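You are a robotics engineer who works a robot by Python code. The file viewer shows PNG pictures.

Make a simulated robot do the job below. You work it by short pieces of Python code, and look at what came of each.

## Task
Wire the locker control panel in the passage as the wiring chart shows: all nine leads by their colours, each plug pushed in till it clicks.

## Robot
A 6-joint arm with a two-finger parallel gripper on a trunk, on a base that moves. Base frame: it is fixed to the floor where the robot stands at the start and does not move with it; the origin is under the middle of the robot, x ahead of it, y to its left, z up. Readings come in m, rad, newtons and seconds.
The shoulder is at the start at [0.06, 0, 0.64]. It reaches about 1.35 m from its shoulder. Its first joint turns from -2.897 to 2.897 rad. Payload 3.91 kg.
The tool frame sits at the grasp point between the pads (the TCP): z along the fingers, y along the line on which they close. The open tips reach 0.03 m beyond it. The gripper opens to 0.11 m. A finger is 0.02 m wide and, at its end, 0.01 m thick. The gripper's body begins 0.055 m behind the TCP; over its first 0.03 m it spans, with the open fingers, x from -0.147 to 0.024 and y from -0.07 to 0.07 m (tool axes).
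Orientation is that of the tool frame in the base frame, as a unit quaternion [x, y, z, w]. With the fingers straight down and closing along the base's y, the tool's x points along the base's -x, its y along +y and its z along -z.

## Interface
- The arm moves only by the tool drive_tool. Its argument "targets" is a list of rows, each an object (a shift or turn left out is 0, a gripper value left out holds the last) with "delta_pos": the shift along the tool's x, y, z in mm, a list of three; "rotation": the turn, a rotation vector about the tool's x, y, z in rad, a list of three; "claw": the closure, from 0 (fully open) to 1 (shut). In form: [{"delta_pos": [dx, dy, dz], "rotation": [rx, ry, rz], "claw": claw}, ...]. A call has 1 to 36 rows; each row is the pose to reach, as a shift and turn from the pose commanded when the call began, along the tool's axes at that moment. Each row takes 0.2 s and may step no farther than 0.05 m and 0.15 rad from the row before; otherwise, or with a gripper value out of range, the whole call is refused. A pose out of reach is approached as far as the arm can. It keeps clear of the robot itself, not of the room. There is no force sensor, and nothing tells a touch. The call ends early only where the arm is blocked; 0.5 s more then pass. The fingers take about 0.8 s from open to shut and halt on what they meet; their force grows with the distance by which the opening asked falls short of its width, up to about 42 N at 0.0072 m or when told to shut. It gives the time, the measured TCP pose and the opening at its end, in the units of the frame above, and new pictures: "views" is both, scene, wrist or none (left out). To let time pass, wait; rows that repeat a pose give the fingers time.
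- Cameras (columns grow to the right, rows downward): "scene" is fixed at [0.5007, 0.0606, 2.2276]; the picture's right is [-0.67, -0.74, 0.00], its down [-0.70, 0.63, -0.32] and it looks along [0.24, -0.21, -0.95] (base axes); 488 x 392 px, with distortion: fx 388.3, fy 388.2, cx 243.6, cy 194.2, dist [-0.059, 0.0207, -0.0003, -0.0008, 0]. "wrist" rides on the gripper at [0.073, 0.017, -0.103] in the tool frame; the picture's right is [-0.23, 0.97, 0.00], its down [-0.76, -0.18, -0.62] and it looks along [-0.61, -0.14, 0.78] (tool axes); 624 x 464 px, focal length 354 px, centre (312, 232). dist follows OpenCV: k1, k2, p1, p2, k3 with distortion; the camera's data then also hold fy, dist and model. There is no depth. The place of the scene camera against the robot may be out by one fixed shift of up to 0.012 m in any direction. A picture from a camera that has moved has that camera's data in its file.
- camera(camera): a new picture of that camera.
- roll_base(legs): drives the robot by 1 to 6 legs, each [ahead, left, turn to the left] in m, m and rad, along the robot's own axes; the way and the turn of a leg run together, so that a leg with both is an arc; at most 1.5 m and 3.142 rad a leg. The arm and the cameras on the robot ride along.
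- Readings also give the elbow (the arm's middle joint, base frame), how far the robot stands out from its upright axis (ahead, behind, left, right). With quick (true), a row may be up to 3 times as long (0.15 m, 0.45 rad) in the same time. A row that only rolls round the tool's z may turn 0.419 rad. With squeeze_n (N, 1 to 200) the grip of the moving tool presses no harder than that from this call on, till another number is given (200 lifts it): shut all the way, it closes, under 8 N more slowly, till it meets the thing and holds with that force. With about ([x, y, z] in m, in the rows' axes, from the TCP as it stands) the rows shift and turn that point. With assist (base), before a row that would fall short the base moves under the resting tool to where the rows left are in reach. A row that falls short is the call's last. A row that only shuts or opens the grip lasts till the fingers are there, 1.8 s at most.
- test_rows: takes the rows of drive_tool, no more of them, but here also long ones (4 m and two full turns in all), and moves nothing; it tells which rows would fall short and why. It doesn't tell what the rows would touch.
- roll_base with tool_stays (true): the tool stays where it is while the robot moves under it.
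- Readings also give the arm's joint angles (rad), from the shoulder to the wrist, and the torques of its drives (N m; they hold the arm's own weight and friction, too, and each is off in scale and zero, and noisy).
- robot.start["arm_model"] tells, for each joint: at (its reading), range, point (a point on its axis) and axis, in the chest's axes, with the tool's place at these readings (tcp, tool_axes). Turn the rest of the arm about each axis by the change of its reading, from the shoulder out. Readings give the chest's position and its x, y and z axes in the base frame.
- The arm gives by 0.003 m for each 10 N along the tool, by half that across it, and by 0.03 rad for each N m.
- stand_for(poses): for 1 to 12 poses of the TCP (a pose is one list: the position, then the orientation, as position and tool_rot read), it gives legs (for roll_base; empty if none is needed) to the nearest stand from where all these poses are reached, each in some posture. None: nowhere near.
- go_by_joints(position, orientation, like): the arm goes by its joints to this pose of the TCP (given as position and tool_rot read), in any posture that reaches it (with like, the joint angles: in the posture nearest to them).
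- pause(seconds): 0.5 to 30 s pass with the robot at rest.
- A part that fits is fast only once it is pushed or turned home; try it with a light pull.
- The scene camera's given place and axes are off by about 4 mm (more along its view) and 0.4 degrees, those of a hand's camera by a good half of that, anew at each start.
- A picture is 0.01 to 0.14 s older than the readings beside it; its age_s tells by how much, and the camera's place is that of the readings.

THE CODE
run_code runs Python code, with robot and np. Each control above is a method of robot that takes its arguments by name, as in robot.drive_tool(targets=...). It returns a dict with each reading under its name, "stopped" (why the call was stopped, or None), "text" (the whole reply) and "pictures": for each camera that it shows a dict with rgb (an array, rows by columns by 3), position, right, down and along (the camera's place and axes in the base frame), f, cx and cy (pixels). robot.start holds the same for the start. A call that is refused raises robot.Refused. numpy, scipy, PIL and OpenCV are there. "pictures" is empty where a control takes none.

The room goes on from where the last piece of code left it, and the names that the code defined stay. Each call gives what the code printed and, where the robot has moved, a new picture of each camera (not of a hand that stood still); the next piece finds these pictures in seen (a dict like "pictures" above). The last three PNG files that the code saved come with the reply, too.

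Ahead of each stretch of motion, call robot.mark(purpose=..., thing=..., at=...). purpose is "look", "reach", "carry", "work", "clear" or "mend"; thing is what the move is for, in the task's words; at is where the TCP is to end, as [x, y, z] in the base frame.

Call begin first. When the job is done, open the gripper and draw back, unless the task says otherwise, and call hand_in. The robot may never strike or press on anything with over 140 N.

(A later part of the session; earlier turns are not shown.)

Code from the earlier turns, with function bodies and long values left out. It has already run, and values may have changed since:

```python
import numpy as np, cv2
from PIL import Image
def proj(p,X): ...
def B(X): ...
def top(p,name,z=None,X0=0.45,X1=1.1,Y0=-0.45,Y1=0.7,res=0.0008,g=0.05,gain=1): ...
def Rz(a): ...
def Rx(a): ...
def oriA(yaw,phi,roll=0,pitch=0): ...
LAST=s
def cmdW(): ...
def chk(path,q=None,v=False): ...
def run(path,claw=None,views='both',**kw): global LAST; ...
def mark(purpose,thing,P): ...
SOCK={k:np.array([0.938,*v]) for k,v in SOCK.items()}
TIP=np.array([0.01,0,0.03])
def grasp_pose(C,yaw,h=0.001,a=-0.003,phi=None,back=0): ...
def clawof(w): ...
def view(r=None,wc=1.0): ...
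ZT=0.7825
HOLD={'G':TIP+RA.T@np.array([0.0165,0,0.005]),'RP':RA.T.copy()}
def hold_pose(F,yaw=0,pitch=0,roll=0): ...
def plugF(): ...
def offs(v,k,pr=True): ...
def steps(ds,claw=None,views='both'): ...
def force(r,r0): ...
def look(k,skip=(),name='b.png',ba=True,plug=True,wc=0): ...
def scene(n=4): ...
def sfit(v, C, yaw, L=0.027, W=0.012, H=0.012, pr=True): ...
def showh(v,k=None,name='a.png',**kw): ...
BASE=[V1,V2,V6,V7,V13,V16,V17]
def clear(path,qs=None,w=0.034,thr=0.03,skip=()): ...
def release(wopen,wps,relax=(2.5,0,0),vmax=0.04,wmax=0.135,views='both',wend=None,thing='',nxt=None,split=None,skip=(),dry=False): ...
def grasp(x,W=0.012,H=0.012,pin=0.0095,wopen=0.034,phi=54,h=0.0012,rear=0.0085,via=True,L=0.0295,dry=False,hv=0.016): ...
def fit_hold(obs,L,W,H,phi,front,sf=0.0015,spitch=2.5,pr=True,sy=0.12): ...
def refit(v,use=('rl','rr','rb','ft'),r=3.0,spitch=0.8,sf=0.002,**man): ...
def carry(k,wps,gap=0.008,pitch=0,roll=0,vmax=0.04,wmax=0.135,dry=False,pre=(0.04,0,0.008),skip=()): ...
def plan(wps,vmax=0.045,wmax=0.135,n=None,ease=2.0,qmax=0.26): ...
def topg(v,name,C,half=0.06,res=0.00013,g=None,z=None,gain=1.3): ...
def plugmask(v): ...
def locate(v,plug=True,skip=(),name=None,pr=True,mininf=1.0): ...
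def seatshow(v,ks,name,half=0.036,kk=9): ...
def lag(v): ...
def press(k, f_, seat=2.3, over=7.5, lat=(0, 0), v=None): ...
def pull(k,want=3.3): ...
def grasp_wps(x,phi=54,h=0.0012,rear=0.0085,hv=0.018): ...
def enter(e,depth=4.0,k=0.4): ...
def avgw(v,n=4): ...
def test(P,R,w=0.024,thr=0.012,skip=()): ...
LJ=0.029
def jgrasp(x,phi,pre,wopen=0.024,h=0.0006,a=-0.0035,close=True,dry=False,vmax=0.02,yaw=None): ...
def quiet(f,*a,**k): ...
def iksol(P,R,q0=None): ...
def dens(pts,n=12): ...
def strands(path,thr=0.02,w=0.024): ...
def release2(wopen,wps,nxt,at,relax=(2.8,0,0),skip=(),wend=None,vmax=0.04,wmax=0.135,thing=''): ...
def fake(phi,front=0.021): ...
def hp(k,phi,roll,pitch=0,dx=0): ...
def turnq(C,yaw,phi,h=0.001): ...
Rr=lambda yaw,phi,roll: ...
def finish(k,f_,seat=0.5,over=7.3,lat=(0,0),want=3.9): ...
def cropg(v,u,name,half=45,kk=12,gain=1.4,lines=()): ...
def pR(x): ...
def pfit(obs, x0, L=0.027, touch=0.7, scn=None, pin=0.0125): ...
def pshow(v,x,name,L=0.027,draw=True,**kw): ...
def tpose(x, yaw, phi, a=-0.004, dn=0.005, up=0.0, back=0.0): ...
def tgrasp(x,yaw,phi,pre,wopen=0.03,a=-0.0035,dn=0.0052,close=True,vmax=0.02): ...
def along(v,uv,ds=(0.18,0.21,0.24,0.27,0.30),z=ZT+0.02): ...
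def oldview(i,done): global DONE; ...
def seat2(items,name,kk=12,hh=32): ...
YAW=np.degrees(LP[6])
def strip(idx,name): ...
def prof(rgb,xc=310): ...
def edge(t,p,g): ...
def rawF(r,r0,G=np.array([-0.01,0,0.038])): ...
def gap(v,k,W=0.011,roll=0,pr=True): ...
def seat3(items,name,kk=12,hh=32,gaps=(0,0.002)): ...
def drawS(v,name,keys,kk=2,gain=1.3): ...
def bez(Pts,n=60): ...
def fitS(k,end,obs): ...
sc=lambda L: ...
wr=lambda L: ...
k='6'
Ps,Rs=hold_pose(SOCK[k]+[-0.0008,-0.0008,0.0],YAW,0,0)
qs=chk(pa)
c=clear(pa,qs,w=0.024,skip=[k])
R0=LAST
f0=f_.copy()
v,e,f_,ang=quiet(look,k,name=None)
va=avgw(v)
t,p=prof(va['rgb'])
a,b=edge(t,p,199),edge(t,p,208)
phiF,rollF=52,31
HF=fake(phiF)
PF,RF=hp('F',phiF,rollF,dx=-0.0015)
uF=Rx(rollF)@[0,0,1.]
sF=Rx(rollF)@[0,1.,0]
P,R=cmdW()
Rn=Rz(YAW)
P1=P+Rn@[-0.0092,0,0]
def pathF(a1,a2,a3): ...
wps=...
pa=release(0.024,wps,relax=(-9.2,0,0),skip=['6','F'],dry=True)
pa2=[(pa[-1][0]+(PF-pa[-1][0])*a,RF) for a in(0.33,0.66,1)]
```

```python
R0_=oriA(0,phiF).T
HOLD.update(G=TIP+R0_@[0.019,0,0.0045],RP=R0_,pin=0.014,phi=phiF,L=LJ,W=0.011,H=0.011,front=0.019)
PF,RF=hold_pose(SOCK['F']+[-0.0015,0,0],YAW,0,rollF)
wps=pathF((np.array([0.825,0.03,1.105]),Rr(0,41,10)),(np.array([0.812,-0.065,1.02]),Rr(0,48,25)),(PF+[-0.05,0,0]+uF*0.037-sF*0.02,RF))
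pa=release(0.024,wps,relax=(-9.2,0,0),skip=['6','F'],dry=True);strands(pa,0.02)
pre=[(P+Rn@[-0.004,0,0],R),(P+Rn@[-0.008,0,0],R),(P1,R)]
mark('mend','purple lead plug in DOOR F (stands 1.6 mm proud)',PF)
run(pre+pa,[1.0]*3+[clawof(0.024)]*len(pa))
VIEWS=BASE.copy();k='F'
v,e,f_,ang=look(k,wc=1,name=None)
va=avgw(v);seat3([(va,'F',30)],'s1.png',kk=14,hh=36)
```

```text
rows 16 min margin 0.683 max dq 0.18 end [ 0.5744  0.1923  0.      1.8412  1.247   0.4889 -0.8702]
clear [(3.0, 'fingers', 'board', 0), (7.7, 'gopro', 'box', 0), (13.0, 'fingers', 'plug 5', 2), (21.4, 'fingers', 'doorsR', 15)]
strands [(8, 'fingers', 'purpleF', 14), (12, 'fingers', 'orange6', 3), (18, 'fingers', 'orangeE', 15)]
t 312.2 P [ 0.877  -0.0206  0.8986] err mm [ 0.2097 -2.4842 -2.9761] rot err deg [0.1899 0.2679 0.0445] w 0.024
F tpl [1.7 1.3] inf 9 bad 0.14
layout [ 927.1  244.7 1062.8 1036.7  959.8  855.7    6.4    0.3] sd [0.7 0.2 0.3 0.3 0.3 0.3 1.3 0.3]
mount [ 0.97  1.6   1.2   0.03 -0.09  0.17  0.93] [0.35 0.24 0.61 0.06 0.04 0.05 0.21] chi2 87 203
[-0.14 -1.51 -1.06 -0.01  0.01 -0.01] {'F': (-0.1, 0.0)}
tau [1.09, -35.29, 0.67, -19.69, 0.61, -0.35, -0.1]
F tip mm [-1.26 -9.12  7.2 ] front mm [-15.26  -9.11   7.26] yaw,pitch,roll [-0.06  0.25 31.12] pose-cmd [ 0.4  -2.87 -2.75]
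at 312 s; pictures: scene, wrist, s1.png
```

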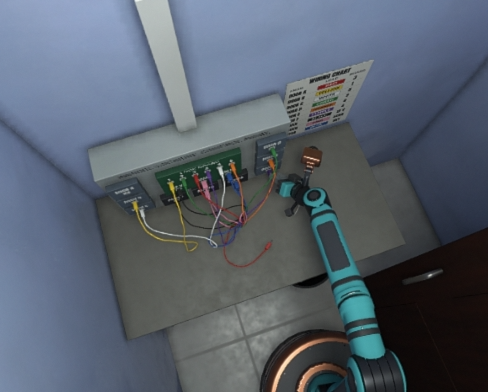

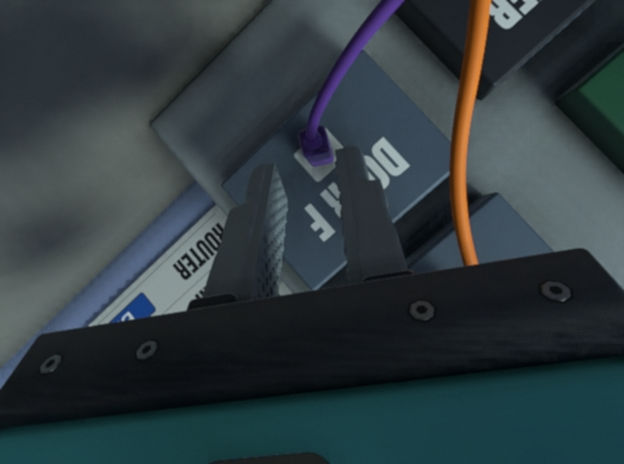

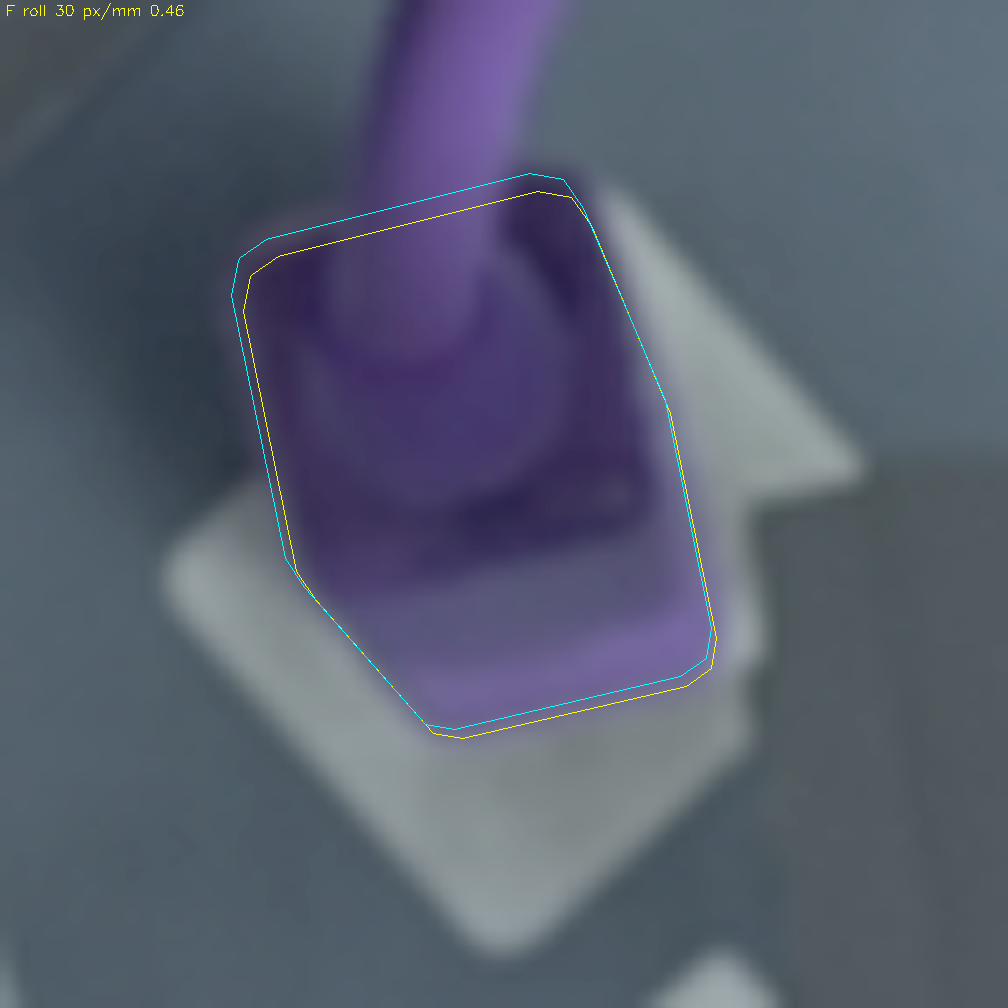

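```python
d=np.array([-1.6,0,0])-f_*1e3;ds=(d@sF)*sF;dr=d-ds;print(d,d@sF)
steps([ds*a+dr*b for a,b in((0.6,0.2),(1,0.5),(1,0.8),(1,1))])
v,e,f_,ang=look(k,name=None);R0=LAST;f0=f_.copy();print('side %.2f up %.2f'%(1e3*f_@sF,1e3*f_@uF))
va=avgw(v);showh(va,k,'a.png')
```

```text
[13.6616  9.1086 -7.2555] 4.070763535819489
t 313.4 P [ 0.8905 -0.0089  0.8939] err mm [ 0.1647  0.0109 -0.4207] rot err deg [0.163  0.0311 0.1045] w 0.024
F tpl [0.8 0.4] inf 7 bad 0.24
layout [ 927.1  244.7 1062.8 1036.8  959.8  855.8    6.5    0.3] sd [0.7 0.2 0.3 0.3 0.3 0.3 1.3 0.3]
mount [ 1.    1.58  1.12  0.03 -0.09  0.16  0.95] [0.35 0.24 0.61 0.06 0.04 0.05 0.21] chi2 88 205
[-0.08 -0.66 -0.3  -0.    0.   -0.01] {'F': (-0.0, 0.0)}
tau [0.98, -35.23, 0.44, -19.31, 0.67, -0.4, 0.04]
F tip mm [12.9   3.31  1.62] front mm [-1.1   3.3   1.62] yaw,pitch,roll [ 0.03  0.   31.14] pose-cmd [ 0.78  0.43 -1.23]
side 3.67 up -0.31
at 313 s; pictures: scene, wrist, a.png
```

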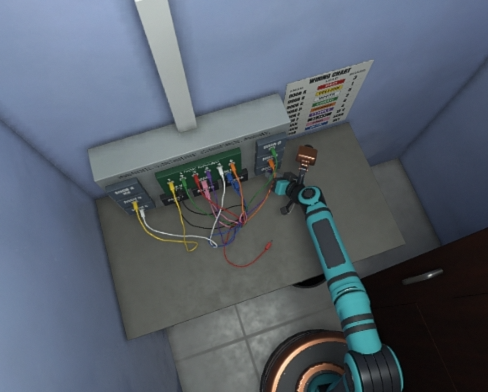

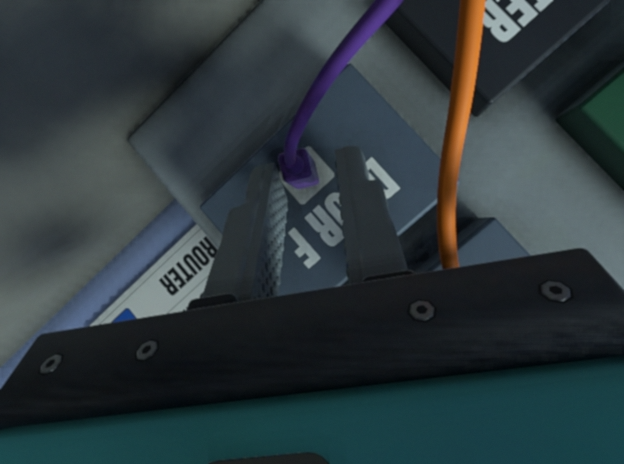

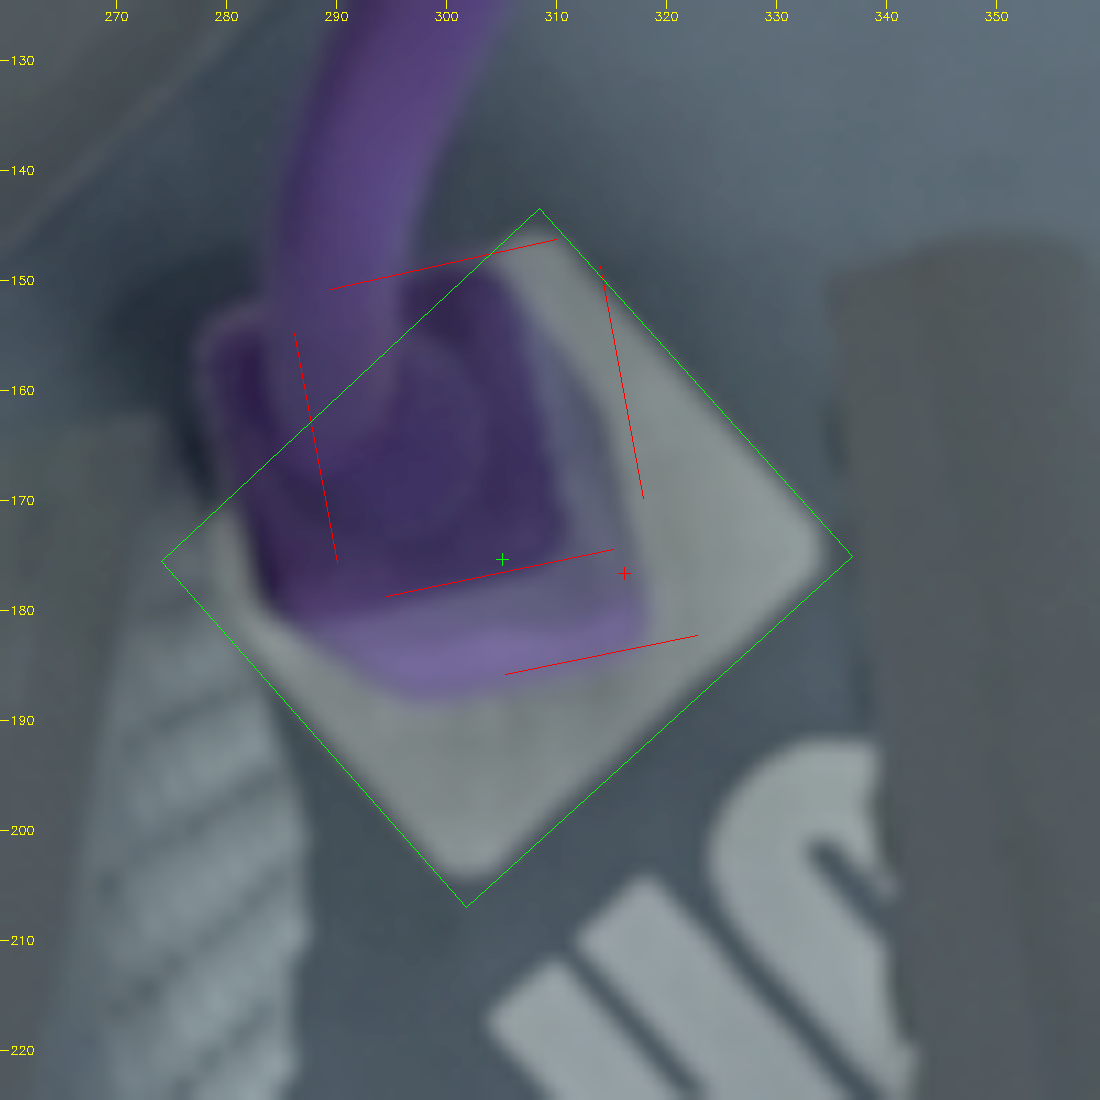

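```python
ds=-3.9*sF
mark('work','purple lead plug pressed home in DOOR F',cmdW()[0]+[0.0016,-0.0033,-0.002])
steps([ds*0.7,ds,ds]+[ds+[12.2*a,0,0] for a in(0.22,0.45,0.67,0.87,1)],[clawof(0.021),clawof(0.018)]+[1.0]*6)
v,e,f_,ang=quiet(look,k,name=None);offs(v,k);print('F',np.round(force(LAST,R0),1),'advance mm',np.round(1e3*(f_-f0),2),'side %.2f up %.2f'%(1e3*f_@sF,1e3*f_@uF), v['obs'].keys())
va=avgw(v);showh(va,k,'a.png')
SC=scene(6)
top(SC,'b.png',z=ZT+0.02,X0=0.5,X1=1.0,Y0=-0.15,Y1=0.6,res=0.0006,gain=1.3);
```

```text
t 315.5 P [ 0.8931 -0.0122  0.8921] err mm [-9.4503  0.0468 -0.212 ] rot err deg [0.0762 1.3279 0.8405] w 0.0107
F tip mm [14.29  0.37 -0.41] front mm [ 0.29  0.18 -0.07] yaw,pitch,roll [ 0.79  1.39 31.12] pose-cmd [-9.47  0.15 -0.03]
F [-33.6   2.4  -4.5] advance mm [ 1.39 -3.12 -1.69] side 0.12 up -0.15 dict_keys(['F'])
at 316 s; pictures: scene, wrist, a.png, b.png
```

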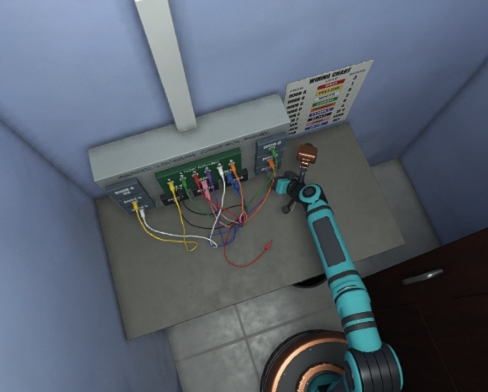

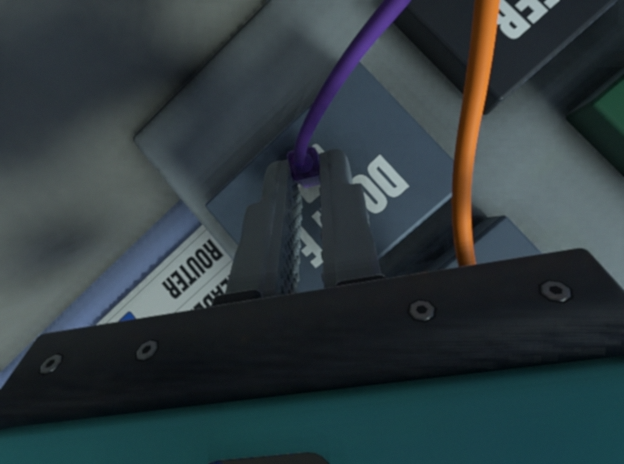

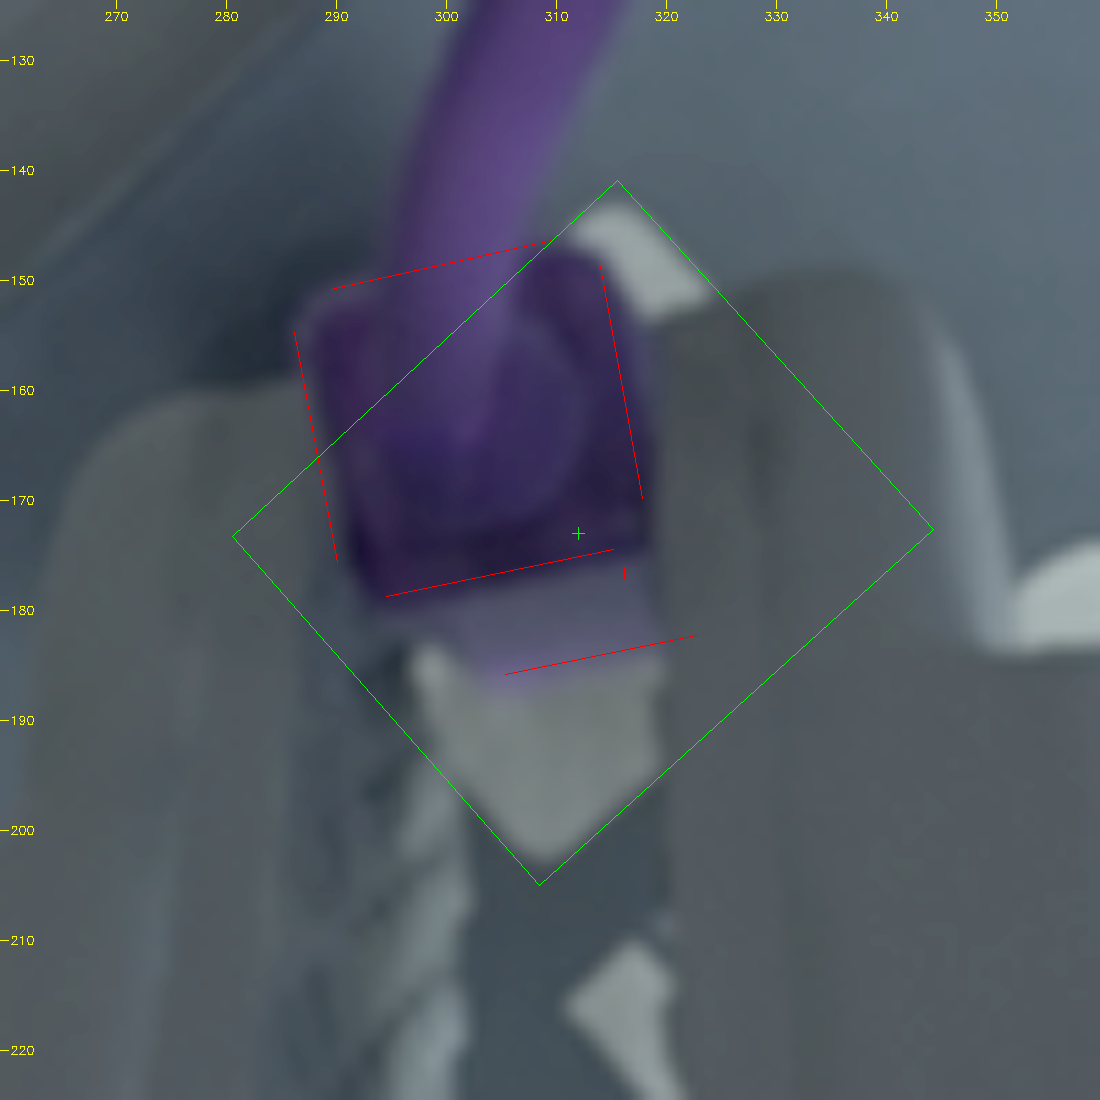

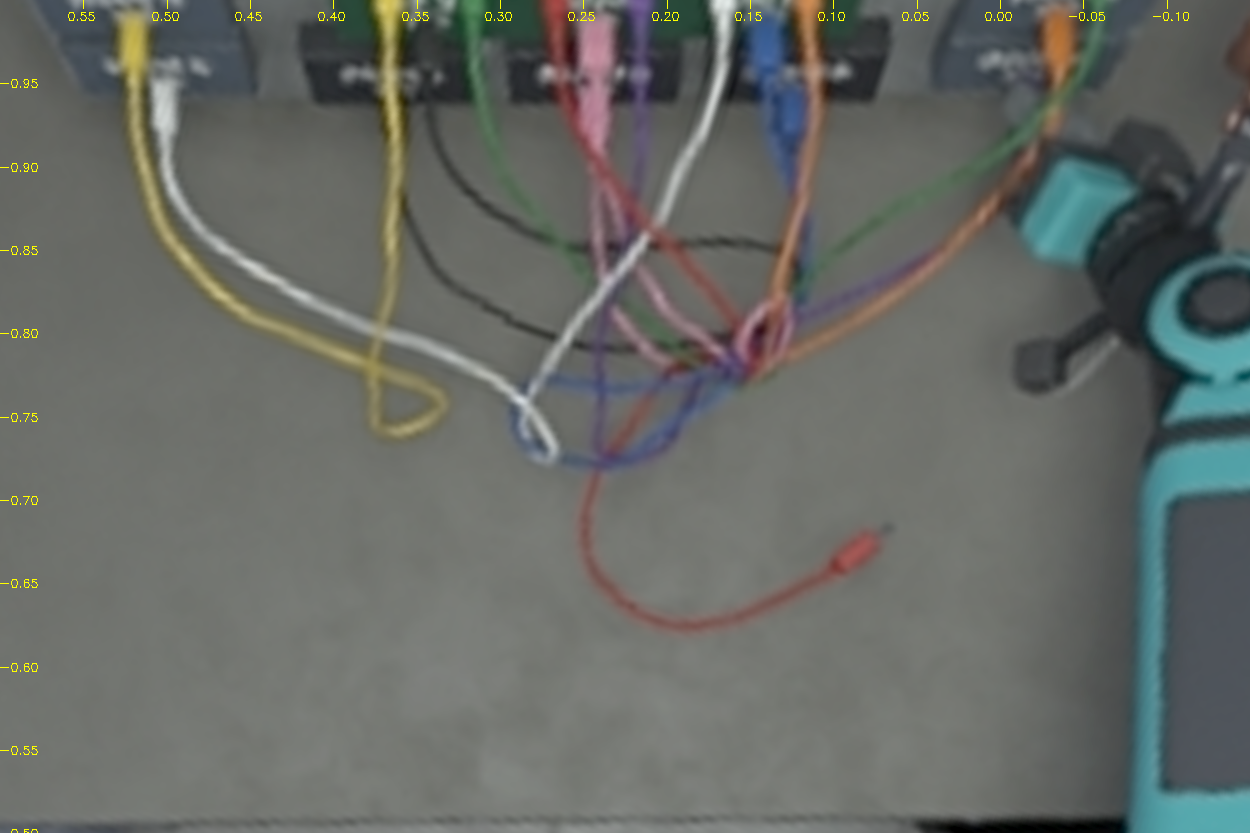

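```python
sr=sfit(SC,(0.67,0.087),-54,W=0.011,H=0.011)
xr=np.array([sr[0]-0.002*np.cos(np.radians(sr[2])),sr[1]-0.002*np.sin(np.radians(sr[2])),sr[2]])
P,R=cmdW();P1=P+Rn@[-0.0088,0,0]
pg=grasp_pose(xr[:2],xr[2],h=0.042,a=-0.018,phi=35)
wps=[(P1+[-0.022,0,0]+uF*0.014-sF*0.001,R),(P1+[-0.075,0,0]+uF*0.04-sF*0.012,Rr(-3,49,25)),(np.array([0.725,0.0,0.925]),Rr(-27,41,10)),pg]
pa=release(0.024,wps,relax=(-8.8,0,0),skip=['F'],dry=True,wmax=0.14);strands(pa,0.025)
print(np.round([p for p,_ in pa],3))
```

```text
scene fit [  0.6706   0.0856 -52.5003]
rows 17 min margin 0.520 max dq 0.26 end [ 0.086   0.0018  0.      2.0451 -0.701   1.0001  1.6031]
clear [(4.3, 'fingers', 'doorsR', 0), (15.9, 'body', 'plug E', 0)]
strands [(4, 'body', 'orangeE', 0), (8, 'fingers', 'purpleF', 3), (18, 'fingers', 'orangeE', 2)]
[[ 0.894 -0.012  0.892]
 [ 0.894 -0.012  0.892]
 [ 0.888 -0.014  0.896]
 [ 0.871 -0.021  0.904]
 [ 0.842 -0.036  0.915]
 [ 0.806 -0.042  0.921]
 [ 0.785 -0.037  0.923]
 [ 0.771 -0.031  0.924]
 [ 0.76  -0.025  0.924]
 [ 0.749 -0.017  0.925]
 [ 0.735 -0.008  0.925]
 [ 0.715  0.008  0.924]
 [ 0.693  0.034  0.911]
 [ 0.674  0.063  0.89 ]
 [ 0.662  0.088  0.871]
 [ 0.655  0.103  0.859]
 [ 0.653  0.109  0.855]]
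at 316 s; pictures: none, as the robot has not moved
```

```python
pre=[(P+Rn@[-0.004,0,0],R),(P+Rn@[-0.0078,0,0],R),(P1,R)]
mark('reach','red lead free plug',grasp_pose(xr[:2],xr[2],h=0.0006,a=-0.0035,phi=35)[0])
run(pre+pa,[1.0]*3+[clawof(0.024)]*len(pa))
V75=avgw(view())
x6=np.array([xr[0],xr[1],ZT+0.0055,xr[2],0,0])
pshow(V75,x6,'a.png',half=40,kk=13,gain=1.3)
pshow(V75,x6,'b.png',half=40,kk=13,gain=1.3,draw=False)
```

```text
t 320.6 P [0.6521 0.1107 0.854 ] err mm [-0.8305  2.0684 -0.8103] rot err deg [ 0.0002 -0.1724 -0.0994] w 0.0238
at 321 s; pictures: scene, wrist, a.png, b.png
```

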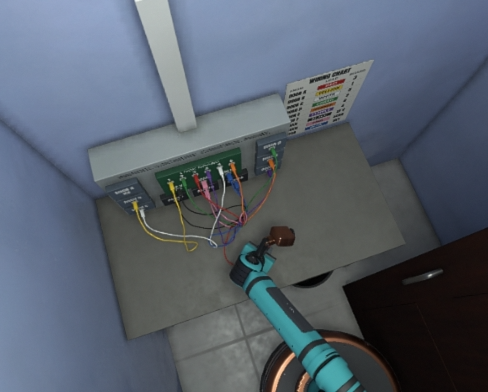

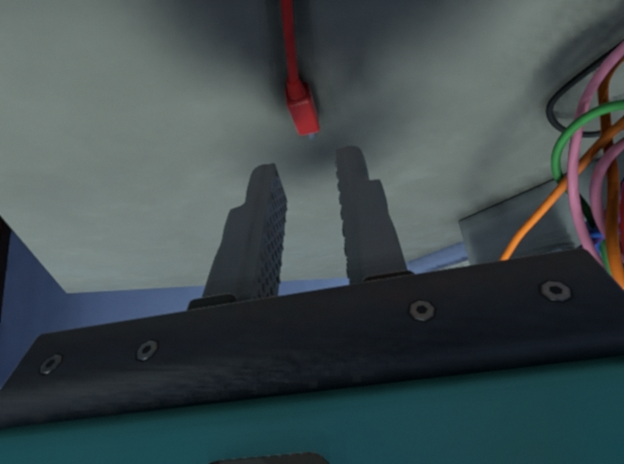

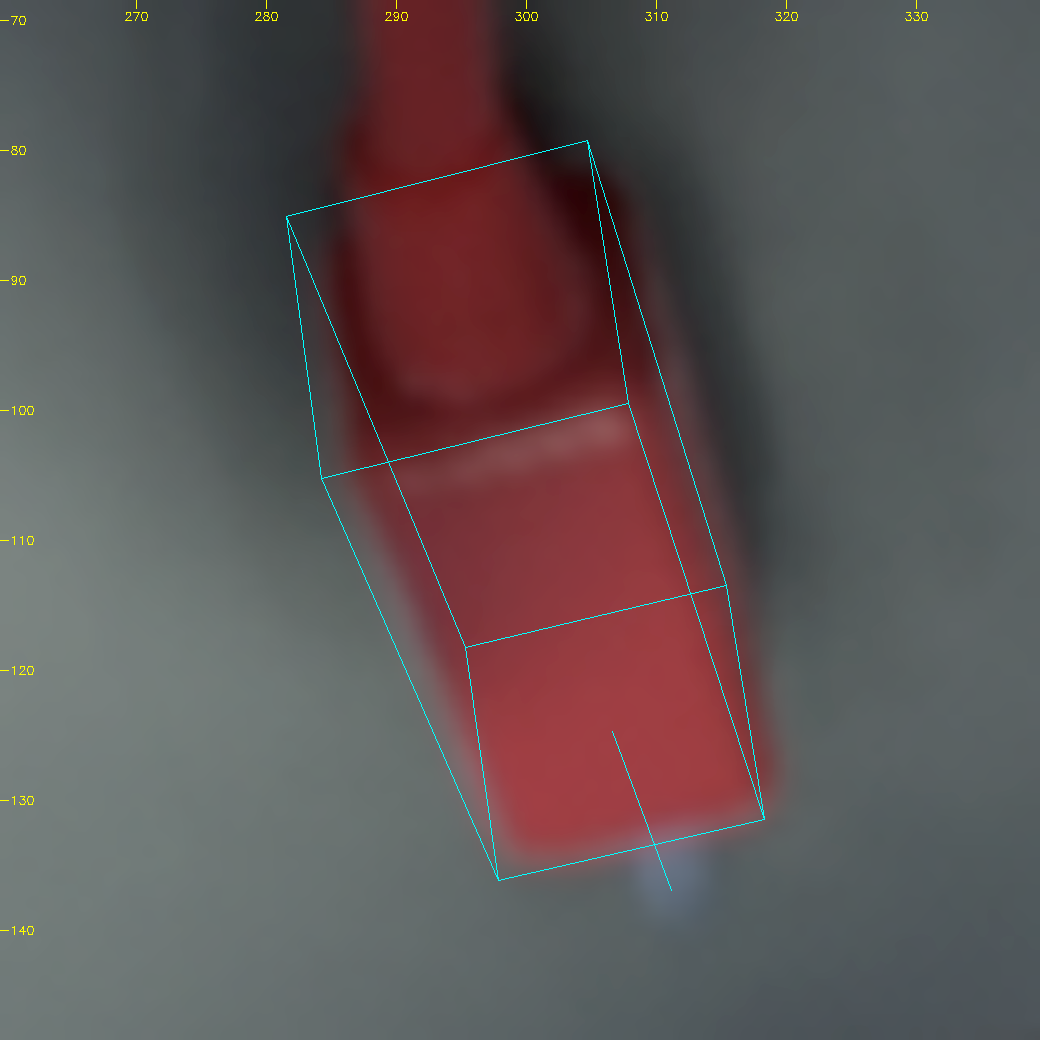

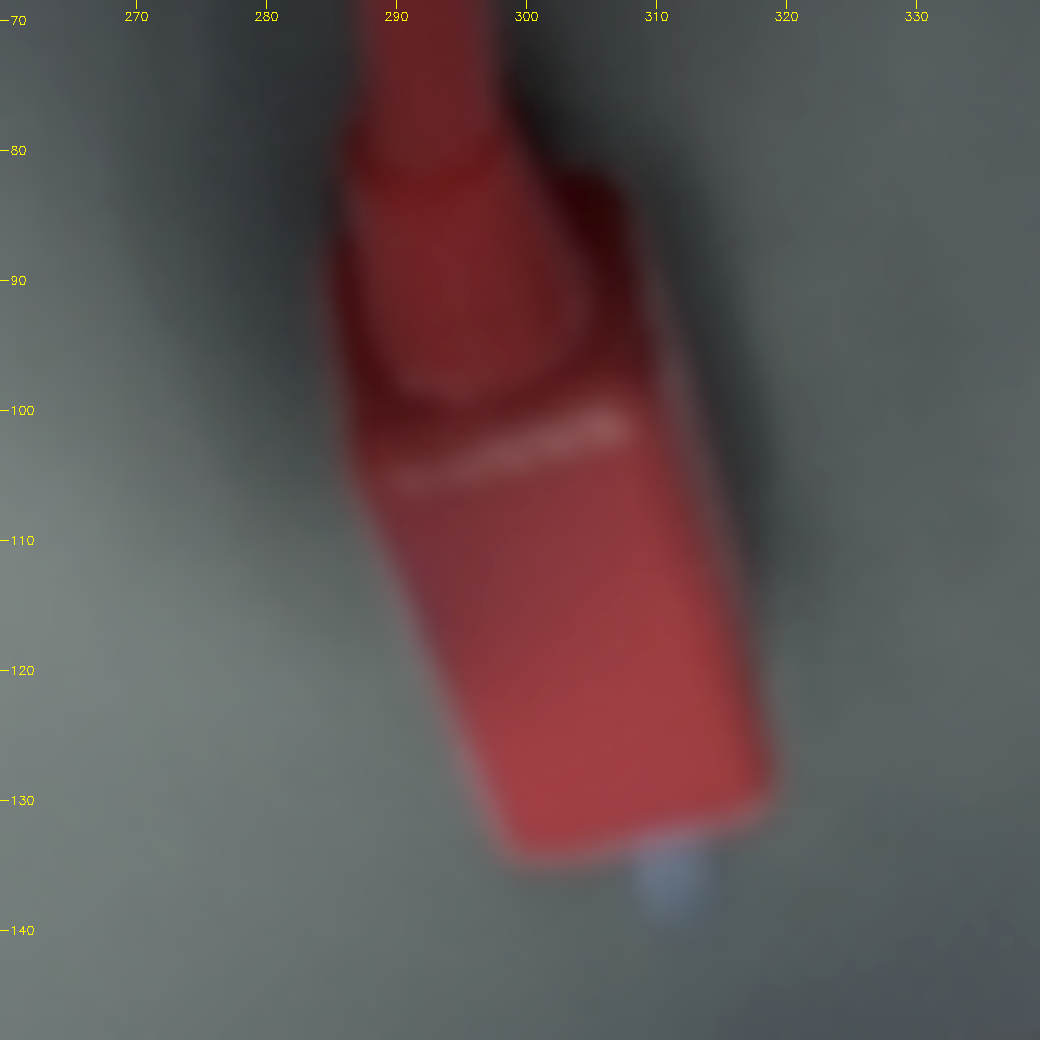

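```python
xf=pfit([(V75,{'rb1':(307.6,80.8),'rt1':(309.6,100),'rt0':(286.6,105.6),'ft0':(298.8,135.5),'ft1':(319.8,130.8),'pin':(311.8,138.8)})],x6)
xg=np.array([xf[0],xf[1],xf[3]])
assert abs(xf[4])<4 and np.linalg.norm(xg[:2]-xr[:2])<0.005
mark('reach','red lead free plug',grasp_pose(xg[:2],xg[2],h=0.0008,a=-0.0035,phi=35)[0])
V76=jgrasp(xg,35,[(-0.008,0.016,35)],wopen=0.024,h=0.0008,a=-0.0035)
showh(V76,'A','a.png')
```

```text
pfit [670.7  86.6 787.5 -53.1   0.5   1. ] sd [0.6 0.9 0.7 0.6 0.7 1.2] low -0.5 chi2 9.6
rows 4 min margin 0.485 max dq 0.03 end [ 0.1113  0.0441  0.      2.0803 -0.7369  0.9333  1.6533]
clear [(0.8, 'fingers', 'table', 3)]
t 322.3 P [0.6621 0.0956 0.8133] err mm [-1.1588 -1.0691 -0.3103] rot err deg [-0.074   0.0018  0.008 ] w 0.0107
at 322 s; pictures: scene, wrist, a.png
```

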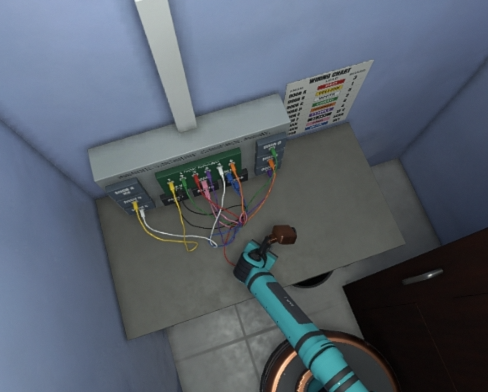

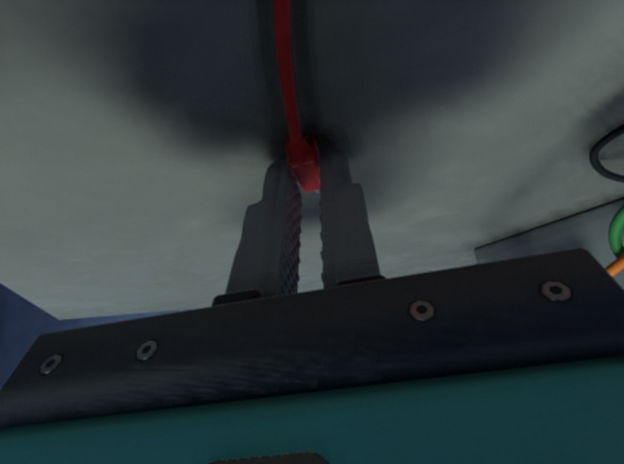

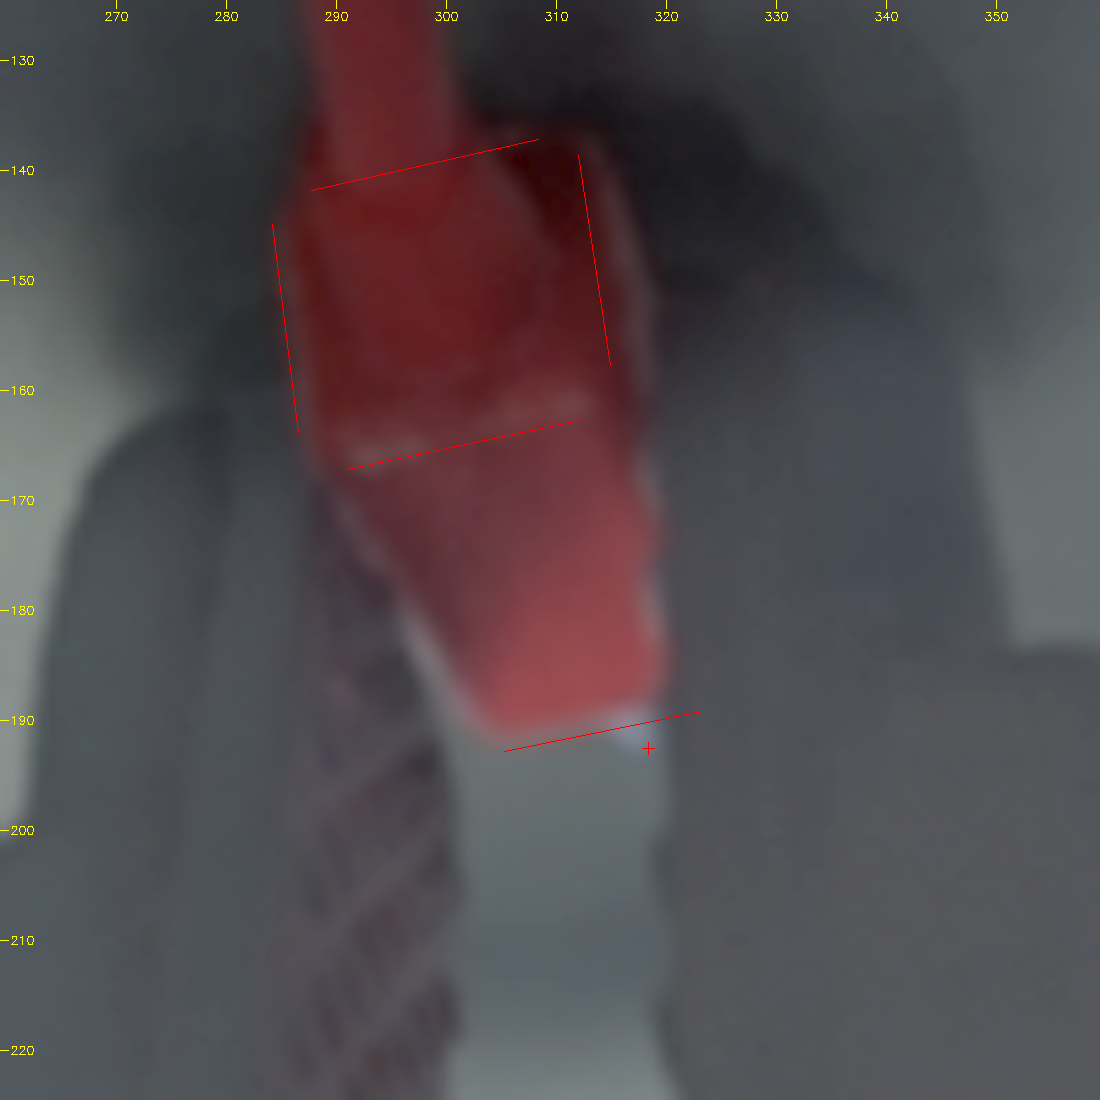

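```python
refit(V76,use=(),rl=[(285.3,150),(287.8,164)],ft=[(305,191.6),(314,189.7)],rb=[(304,136.9),(310,135.6)],rr=[(313.6,141),(315.5,153)])
showh(V76,'A','a.png')
k='A';print(plugF())
w1=[hold_pose([0.672,0.085,0.825],-51,0),hold_pose([0.65,0.16,0.94],-36,0),hold_pose([0.69,0.30,1.035],-17,0),hold_pose([0.79,0.41,1.07],-5,0)]
pa=plan(w1,vmax=0.04,wmax=0.135);qs=chk(pa);clear(pa,qs,w=0.011);strands(pa,0.03,0.011)
K=np.array([0.765,0.155,0.86])
for P,R in pa[::2]+[pa[-1]]:
    F=P+R@HOLD['G'];Rp=R@HOLD['RP'];rear=F-Rp[:,0]*0.04
    print(np.round(P,3),'rear-knot %.3f'%np.linalg.norm(rear-K))
pb=carry(k,w1,dry=True,pre=(0.025,-0.006,0.003));strands(pb,0.03,0.011)
```

```text
hold front,y,up,pitch [19.27  0.08  2.54 -0.25] [0.87 0.11 0.41 0.59] res [ 0.7 -0.4  0.2 -0.  -0.2 -0.2 -0.8 -1. ]
[0.6803 0.0741 0.7858]
rows 15 min margin 0.482 max dq 0.08 end [-0.1823  0.2038  0.      1.3501 -0.4083  1.1275  0.7705]
clear [(8.3, 'fingers', 'table', 0)]
strands [(17, 'body', 'blueR', 0)]
[0.662 0.098 0.821] rear-knot 0.138
[0.648 0.117 0.878] rear-knot 0.129
[0.63  0.157 0.944] rear-knot 0.155
[0.631 0.212 1.001] rear-knot 0.194
[0.65  0.276 1.046] rear-knot 0.238
[0.683 0.341 1.077] rear-knot 0.283
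[0.737 0.393 1.094] rear-knot 0.319
[0.762 0.412 1.098] rear-knot 0.333
[0.762 0.412 1.098] rear-knot 0.333
rows 18 min margin 0.482 max dq 0.10 end [-0.1724  0.4587  0.      0.997  -0.3428  1.181   0.6258]
clear [(2.3, 'fingers', 'doorsL', 18), (10.1, 'fingers', 'table', 0)]
strands [(19, 'body', 'blueR', 0)]
at 322 s; pictures: a.png
```

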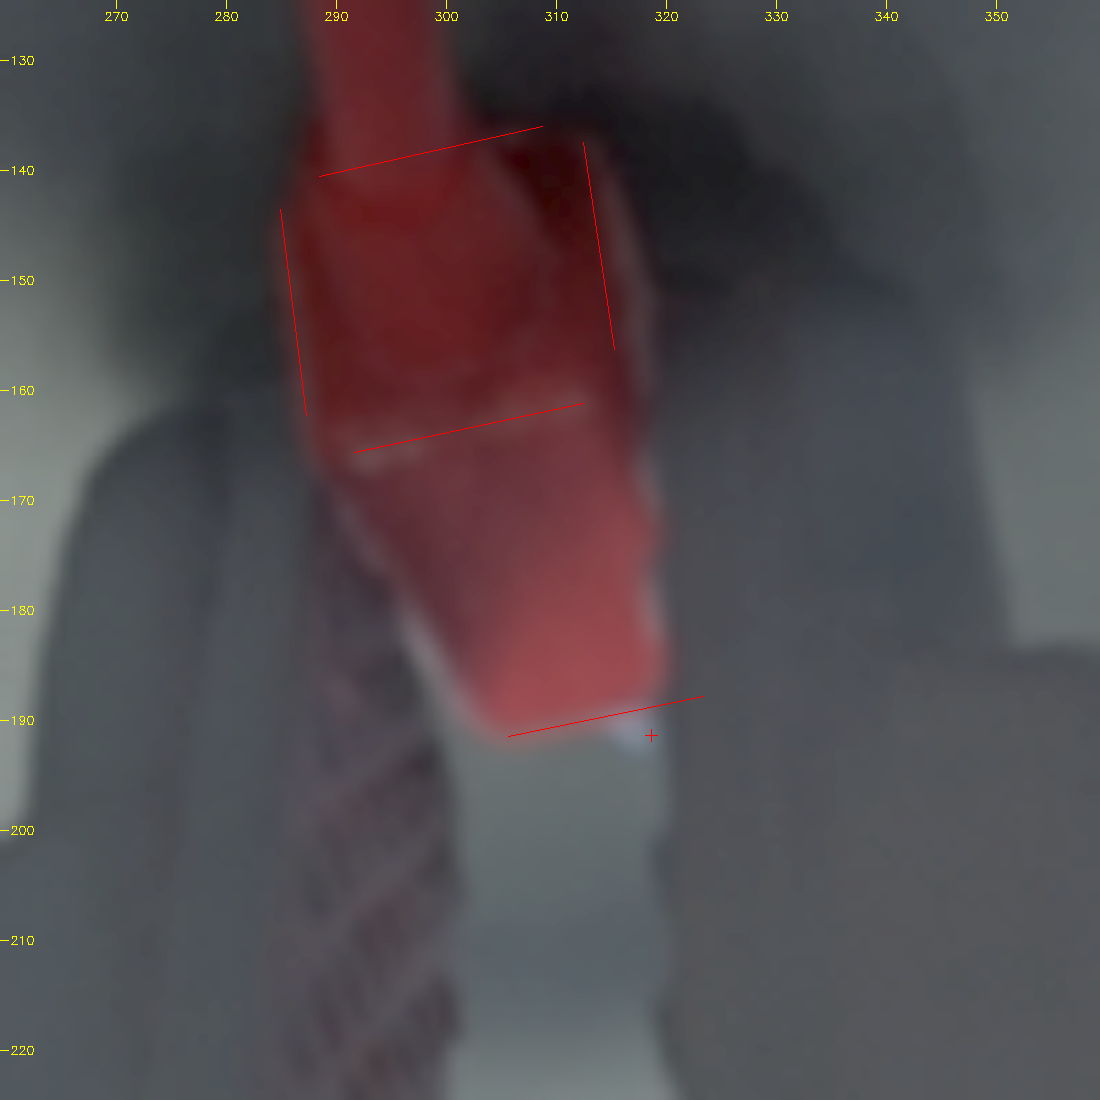

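```python
mark('carry','red lead plug to DOOR A',hold_pose(SOCK['A']-[0.022,0,0],YAW)[0])
run(pa)
RA0=LAST;print(LAST['joint torques'])
V77=avgw(view());SC=scene(6)
top(SC,'a.png',z=ZT+0.09,X0=0.6,X1=1.0,Y0=-0.08,Y1=0.58,res=0.0005,gain=1.3)
Image.fromarray(V77['rgb']).resize((1248,928),Image.LANCZOS).save('b.png')
```

```text
t 325.9 P [0.7639 0.4139 1.0965] err mm [ 1.9184  1.4993 -1.3936] rot err deg [-0.0393 -0.2931  0.1527] w 0.0107
[1.11, -36.56, 0.27, -22.12, -0.43, -1.02, 0.03]
at 326 s; pictures: scene, wrist, a.png, b.png
```

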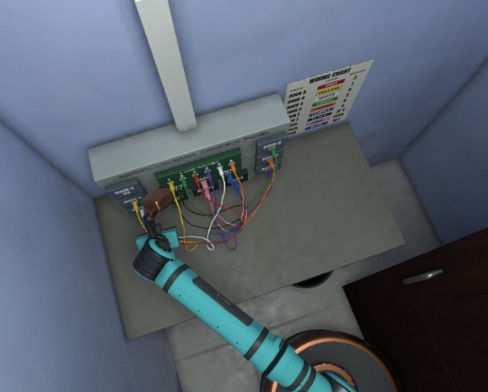

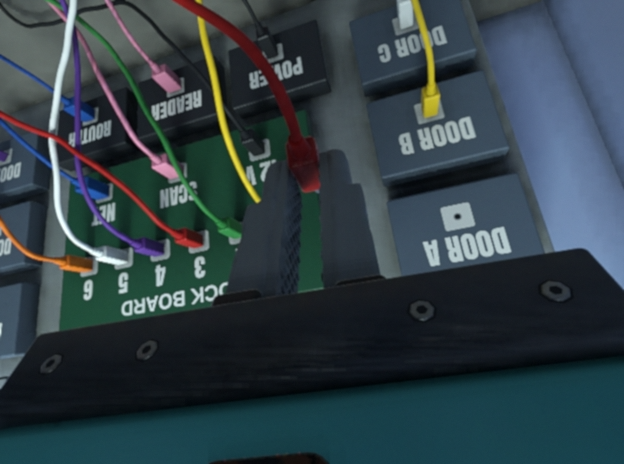

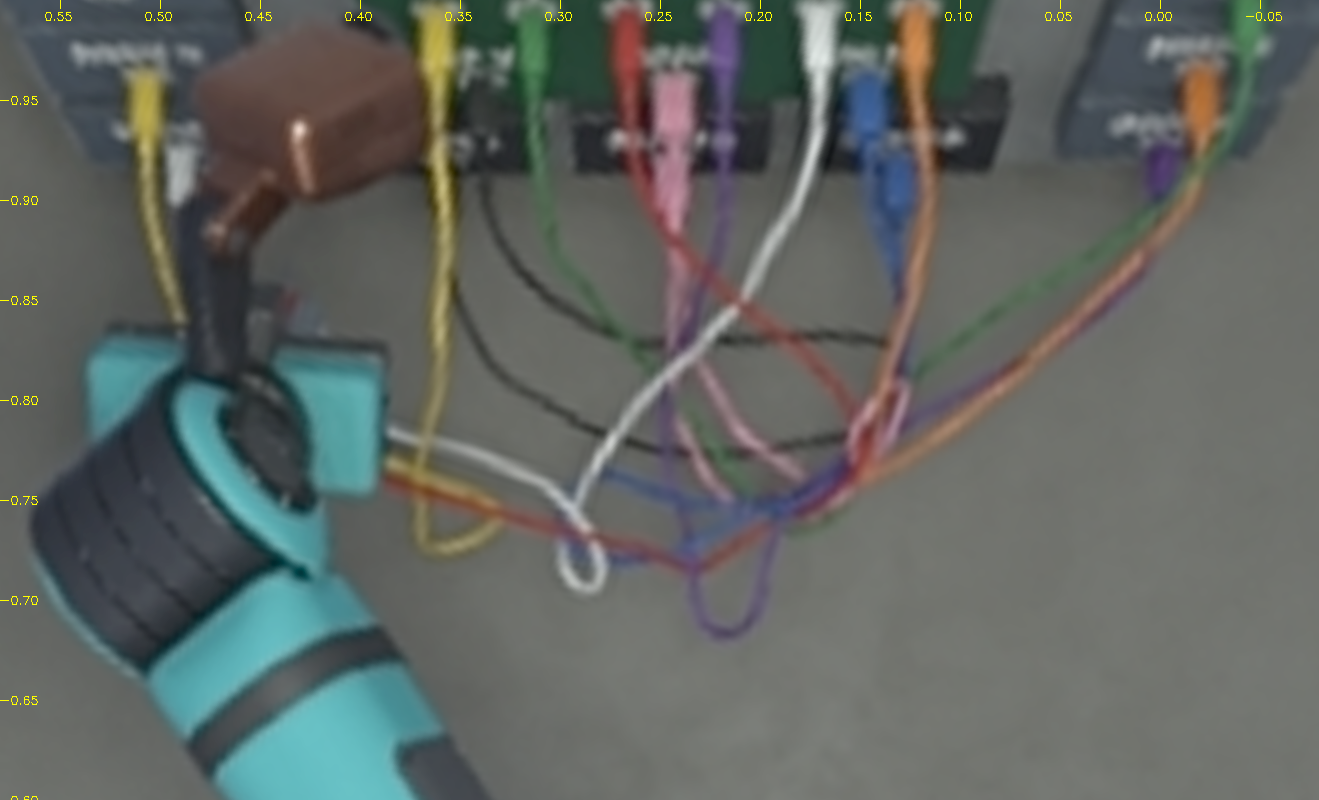

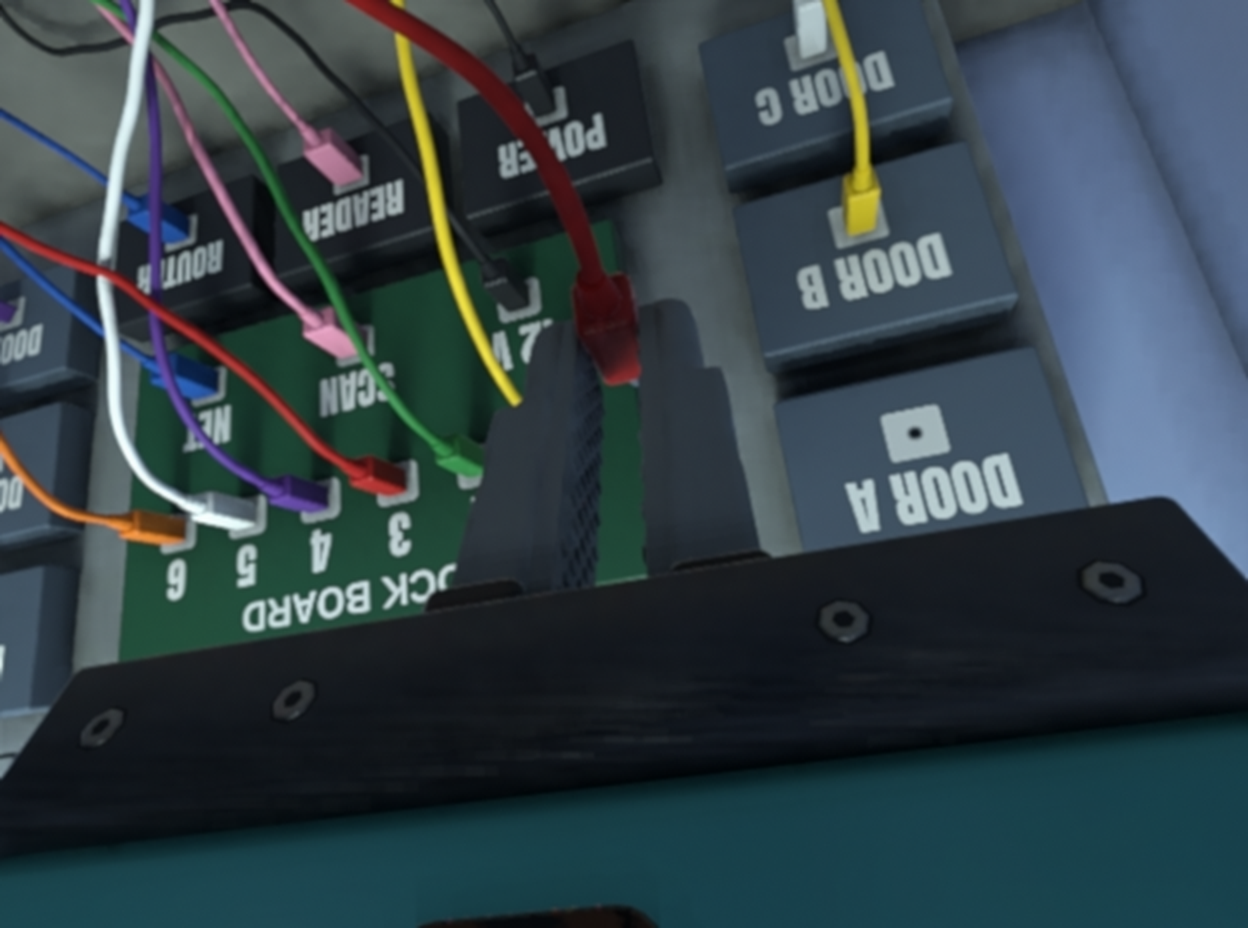

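```python
pa=plan([hold_pose([0.83,0.452,1.068],-2,0),hold_pose([0.875,0.484,1.064],YAW,0)],vmax=0.024);qs=chk(pa);clear(pa,qs,w=0.011);strands(pa,0.03,0.011)
run(pa)
print(LAST['joint torques'])
V78=avgw(view());SC=scene(6)
top(SC,'a.png',z=ZT+0.11,X0=0.6,X1=1.0,Y0=-0.08,Y1=0.58,res=0.0005,gain=1.3)
Image.fromarray(V78['rgb']).resize((1248,928),Image.LANCZOS).save('b.png')
```

```text
rows 7 min margin 0.849 max dq 0.06 end [-0.1859  0.4016  0.      1.0832 -0.3541  1.1585  0.6511]
clear []
strands []
t 327.9 P [0.8442 0.4861 1.0925] err mm [-2.6444  2.3302  0.6064] rot err deg [-0.003  -0.3105 -0.1328] w 0.0107
[2.29, -48.33, 0.57, -20.55, -0.58, -0.85, 0.1]
at 328 s; pictures: scene, wrist, a.png, b.png
```

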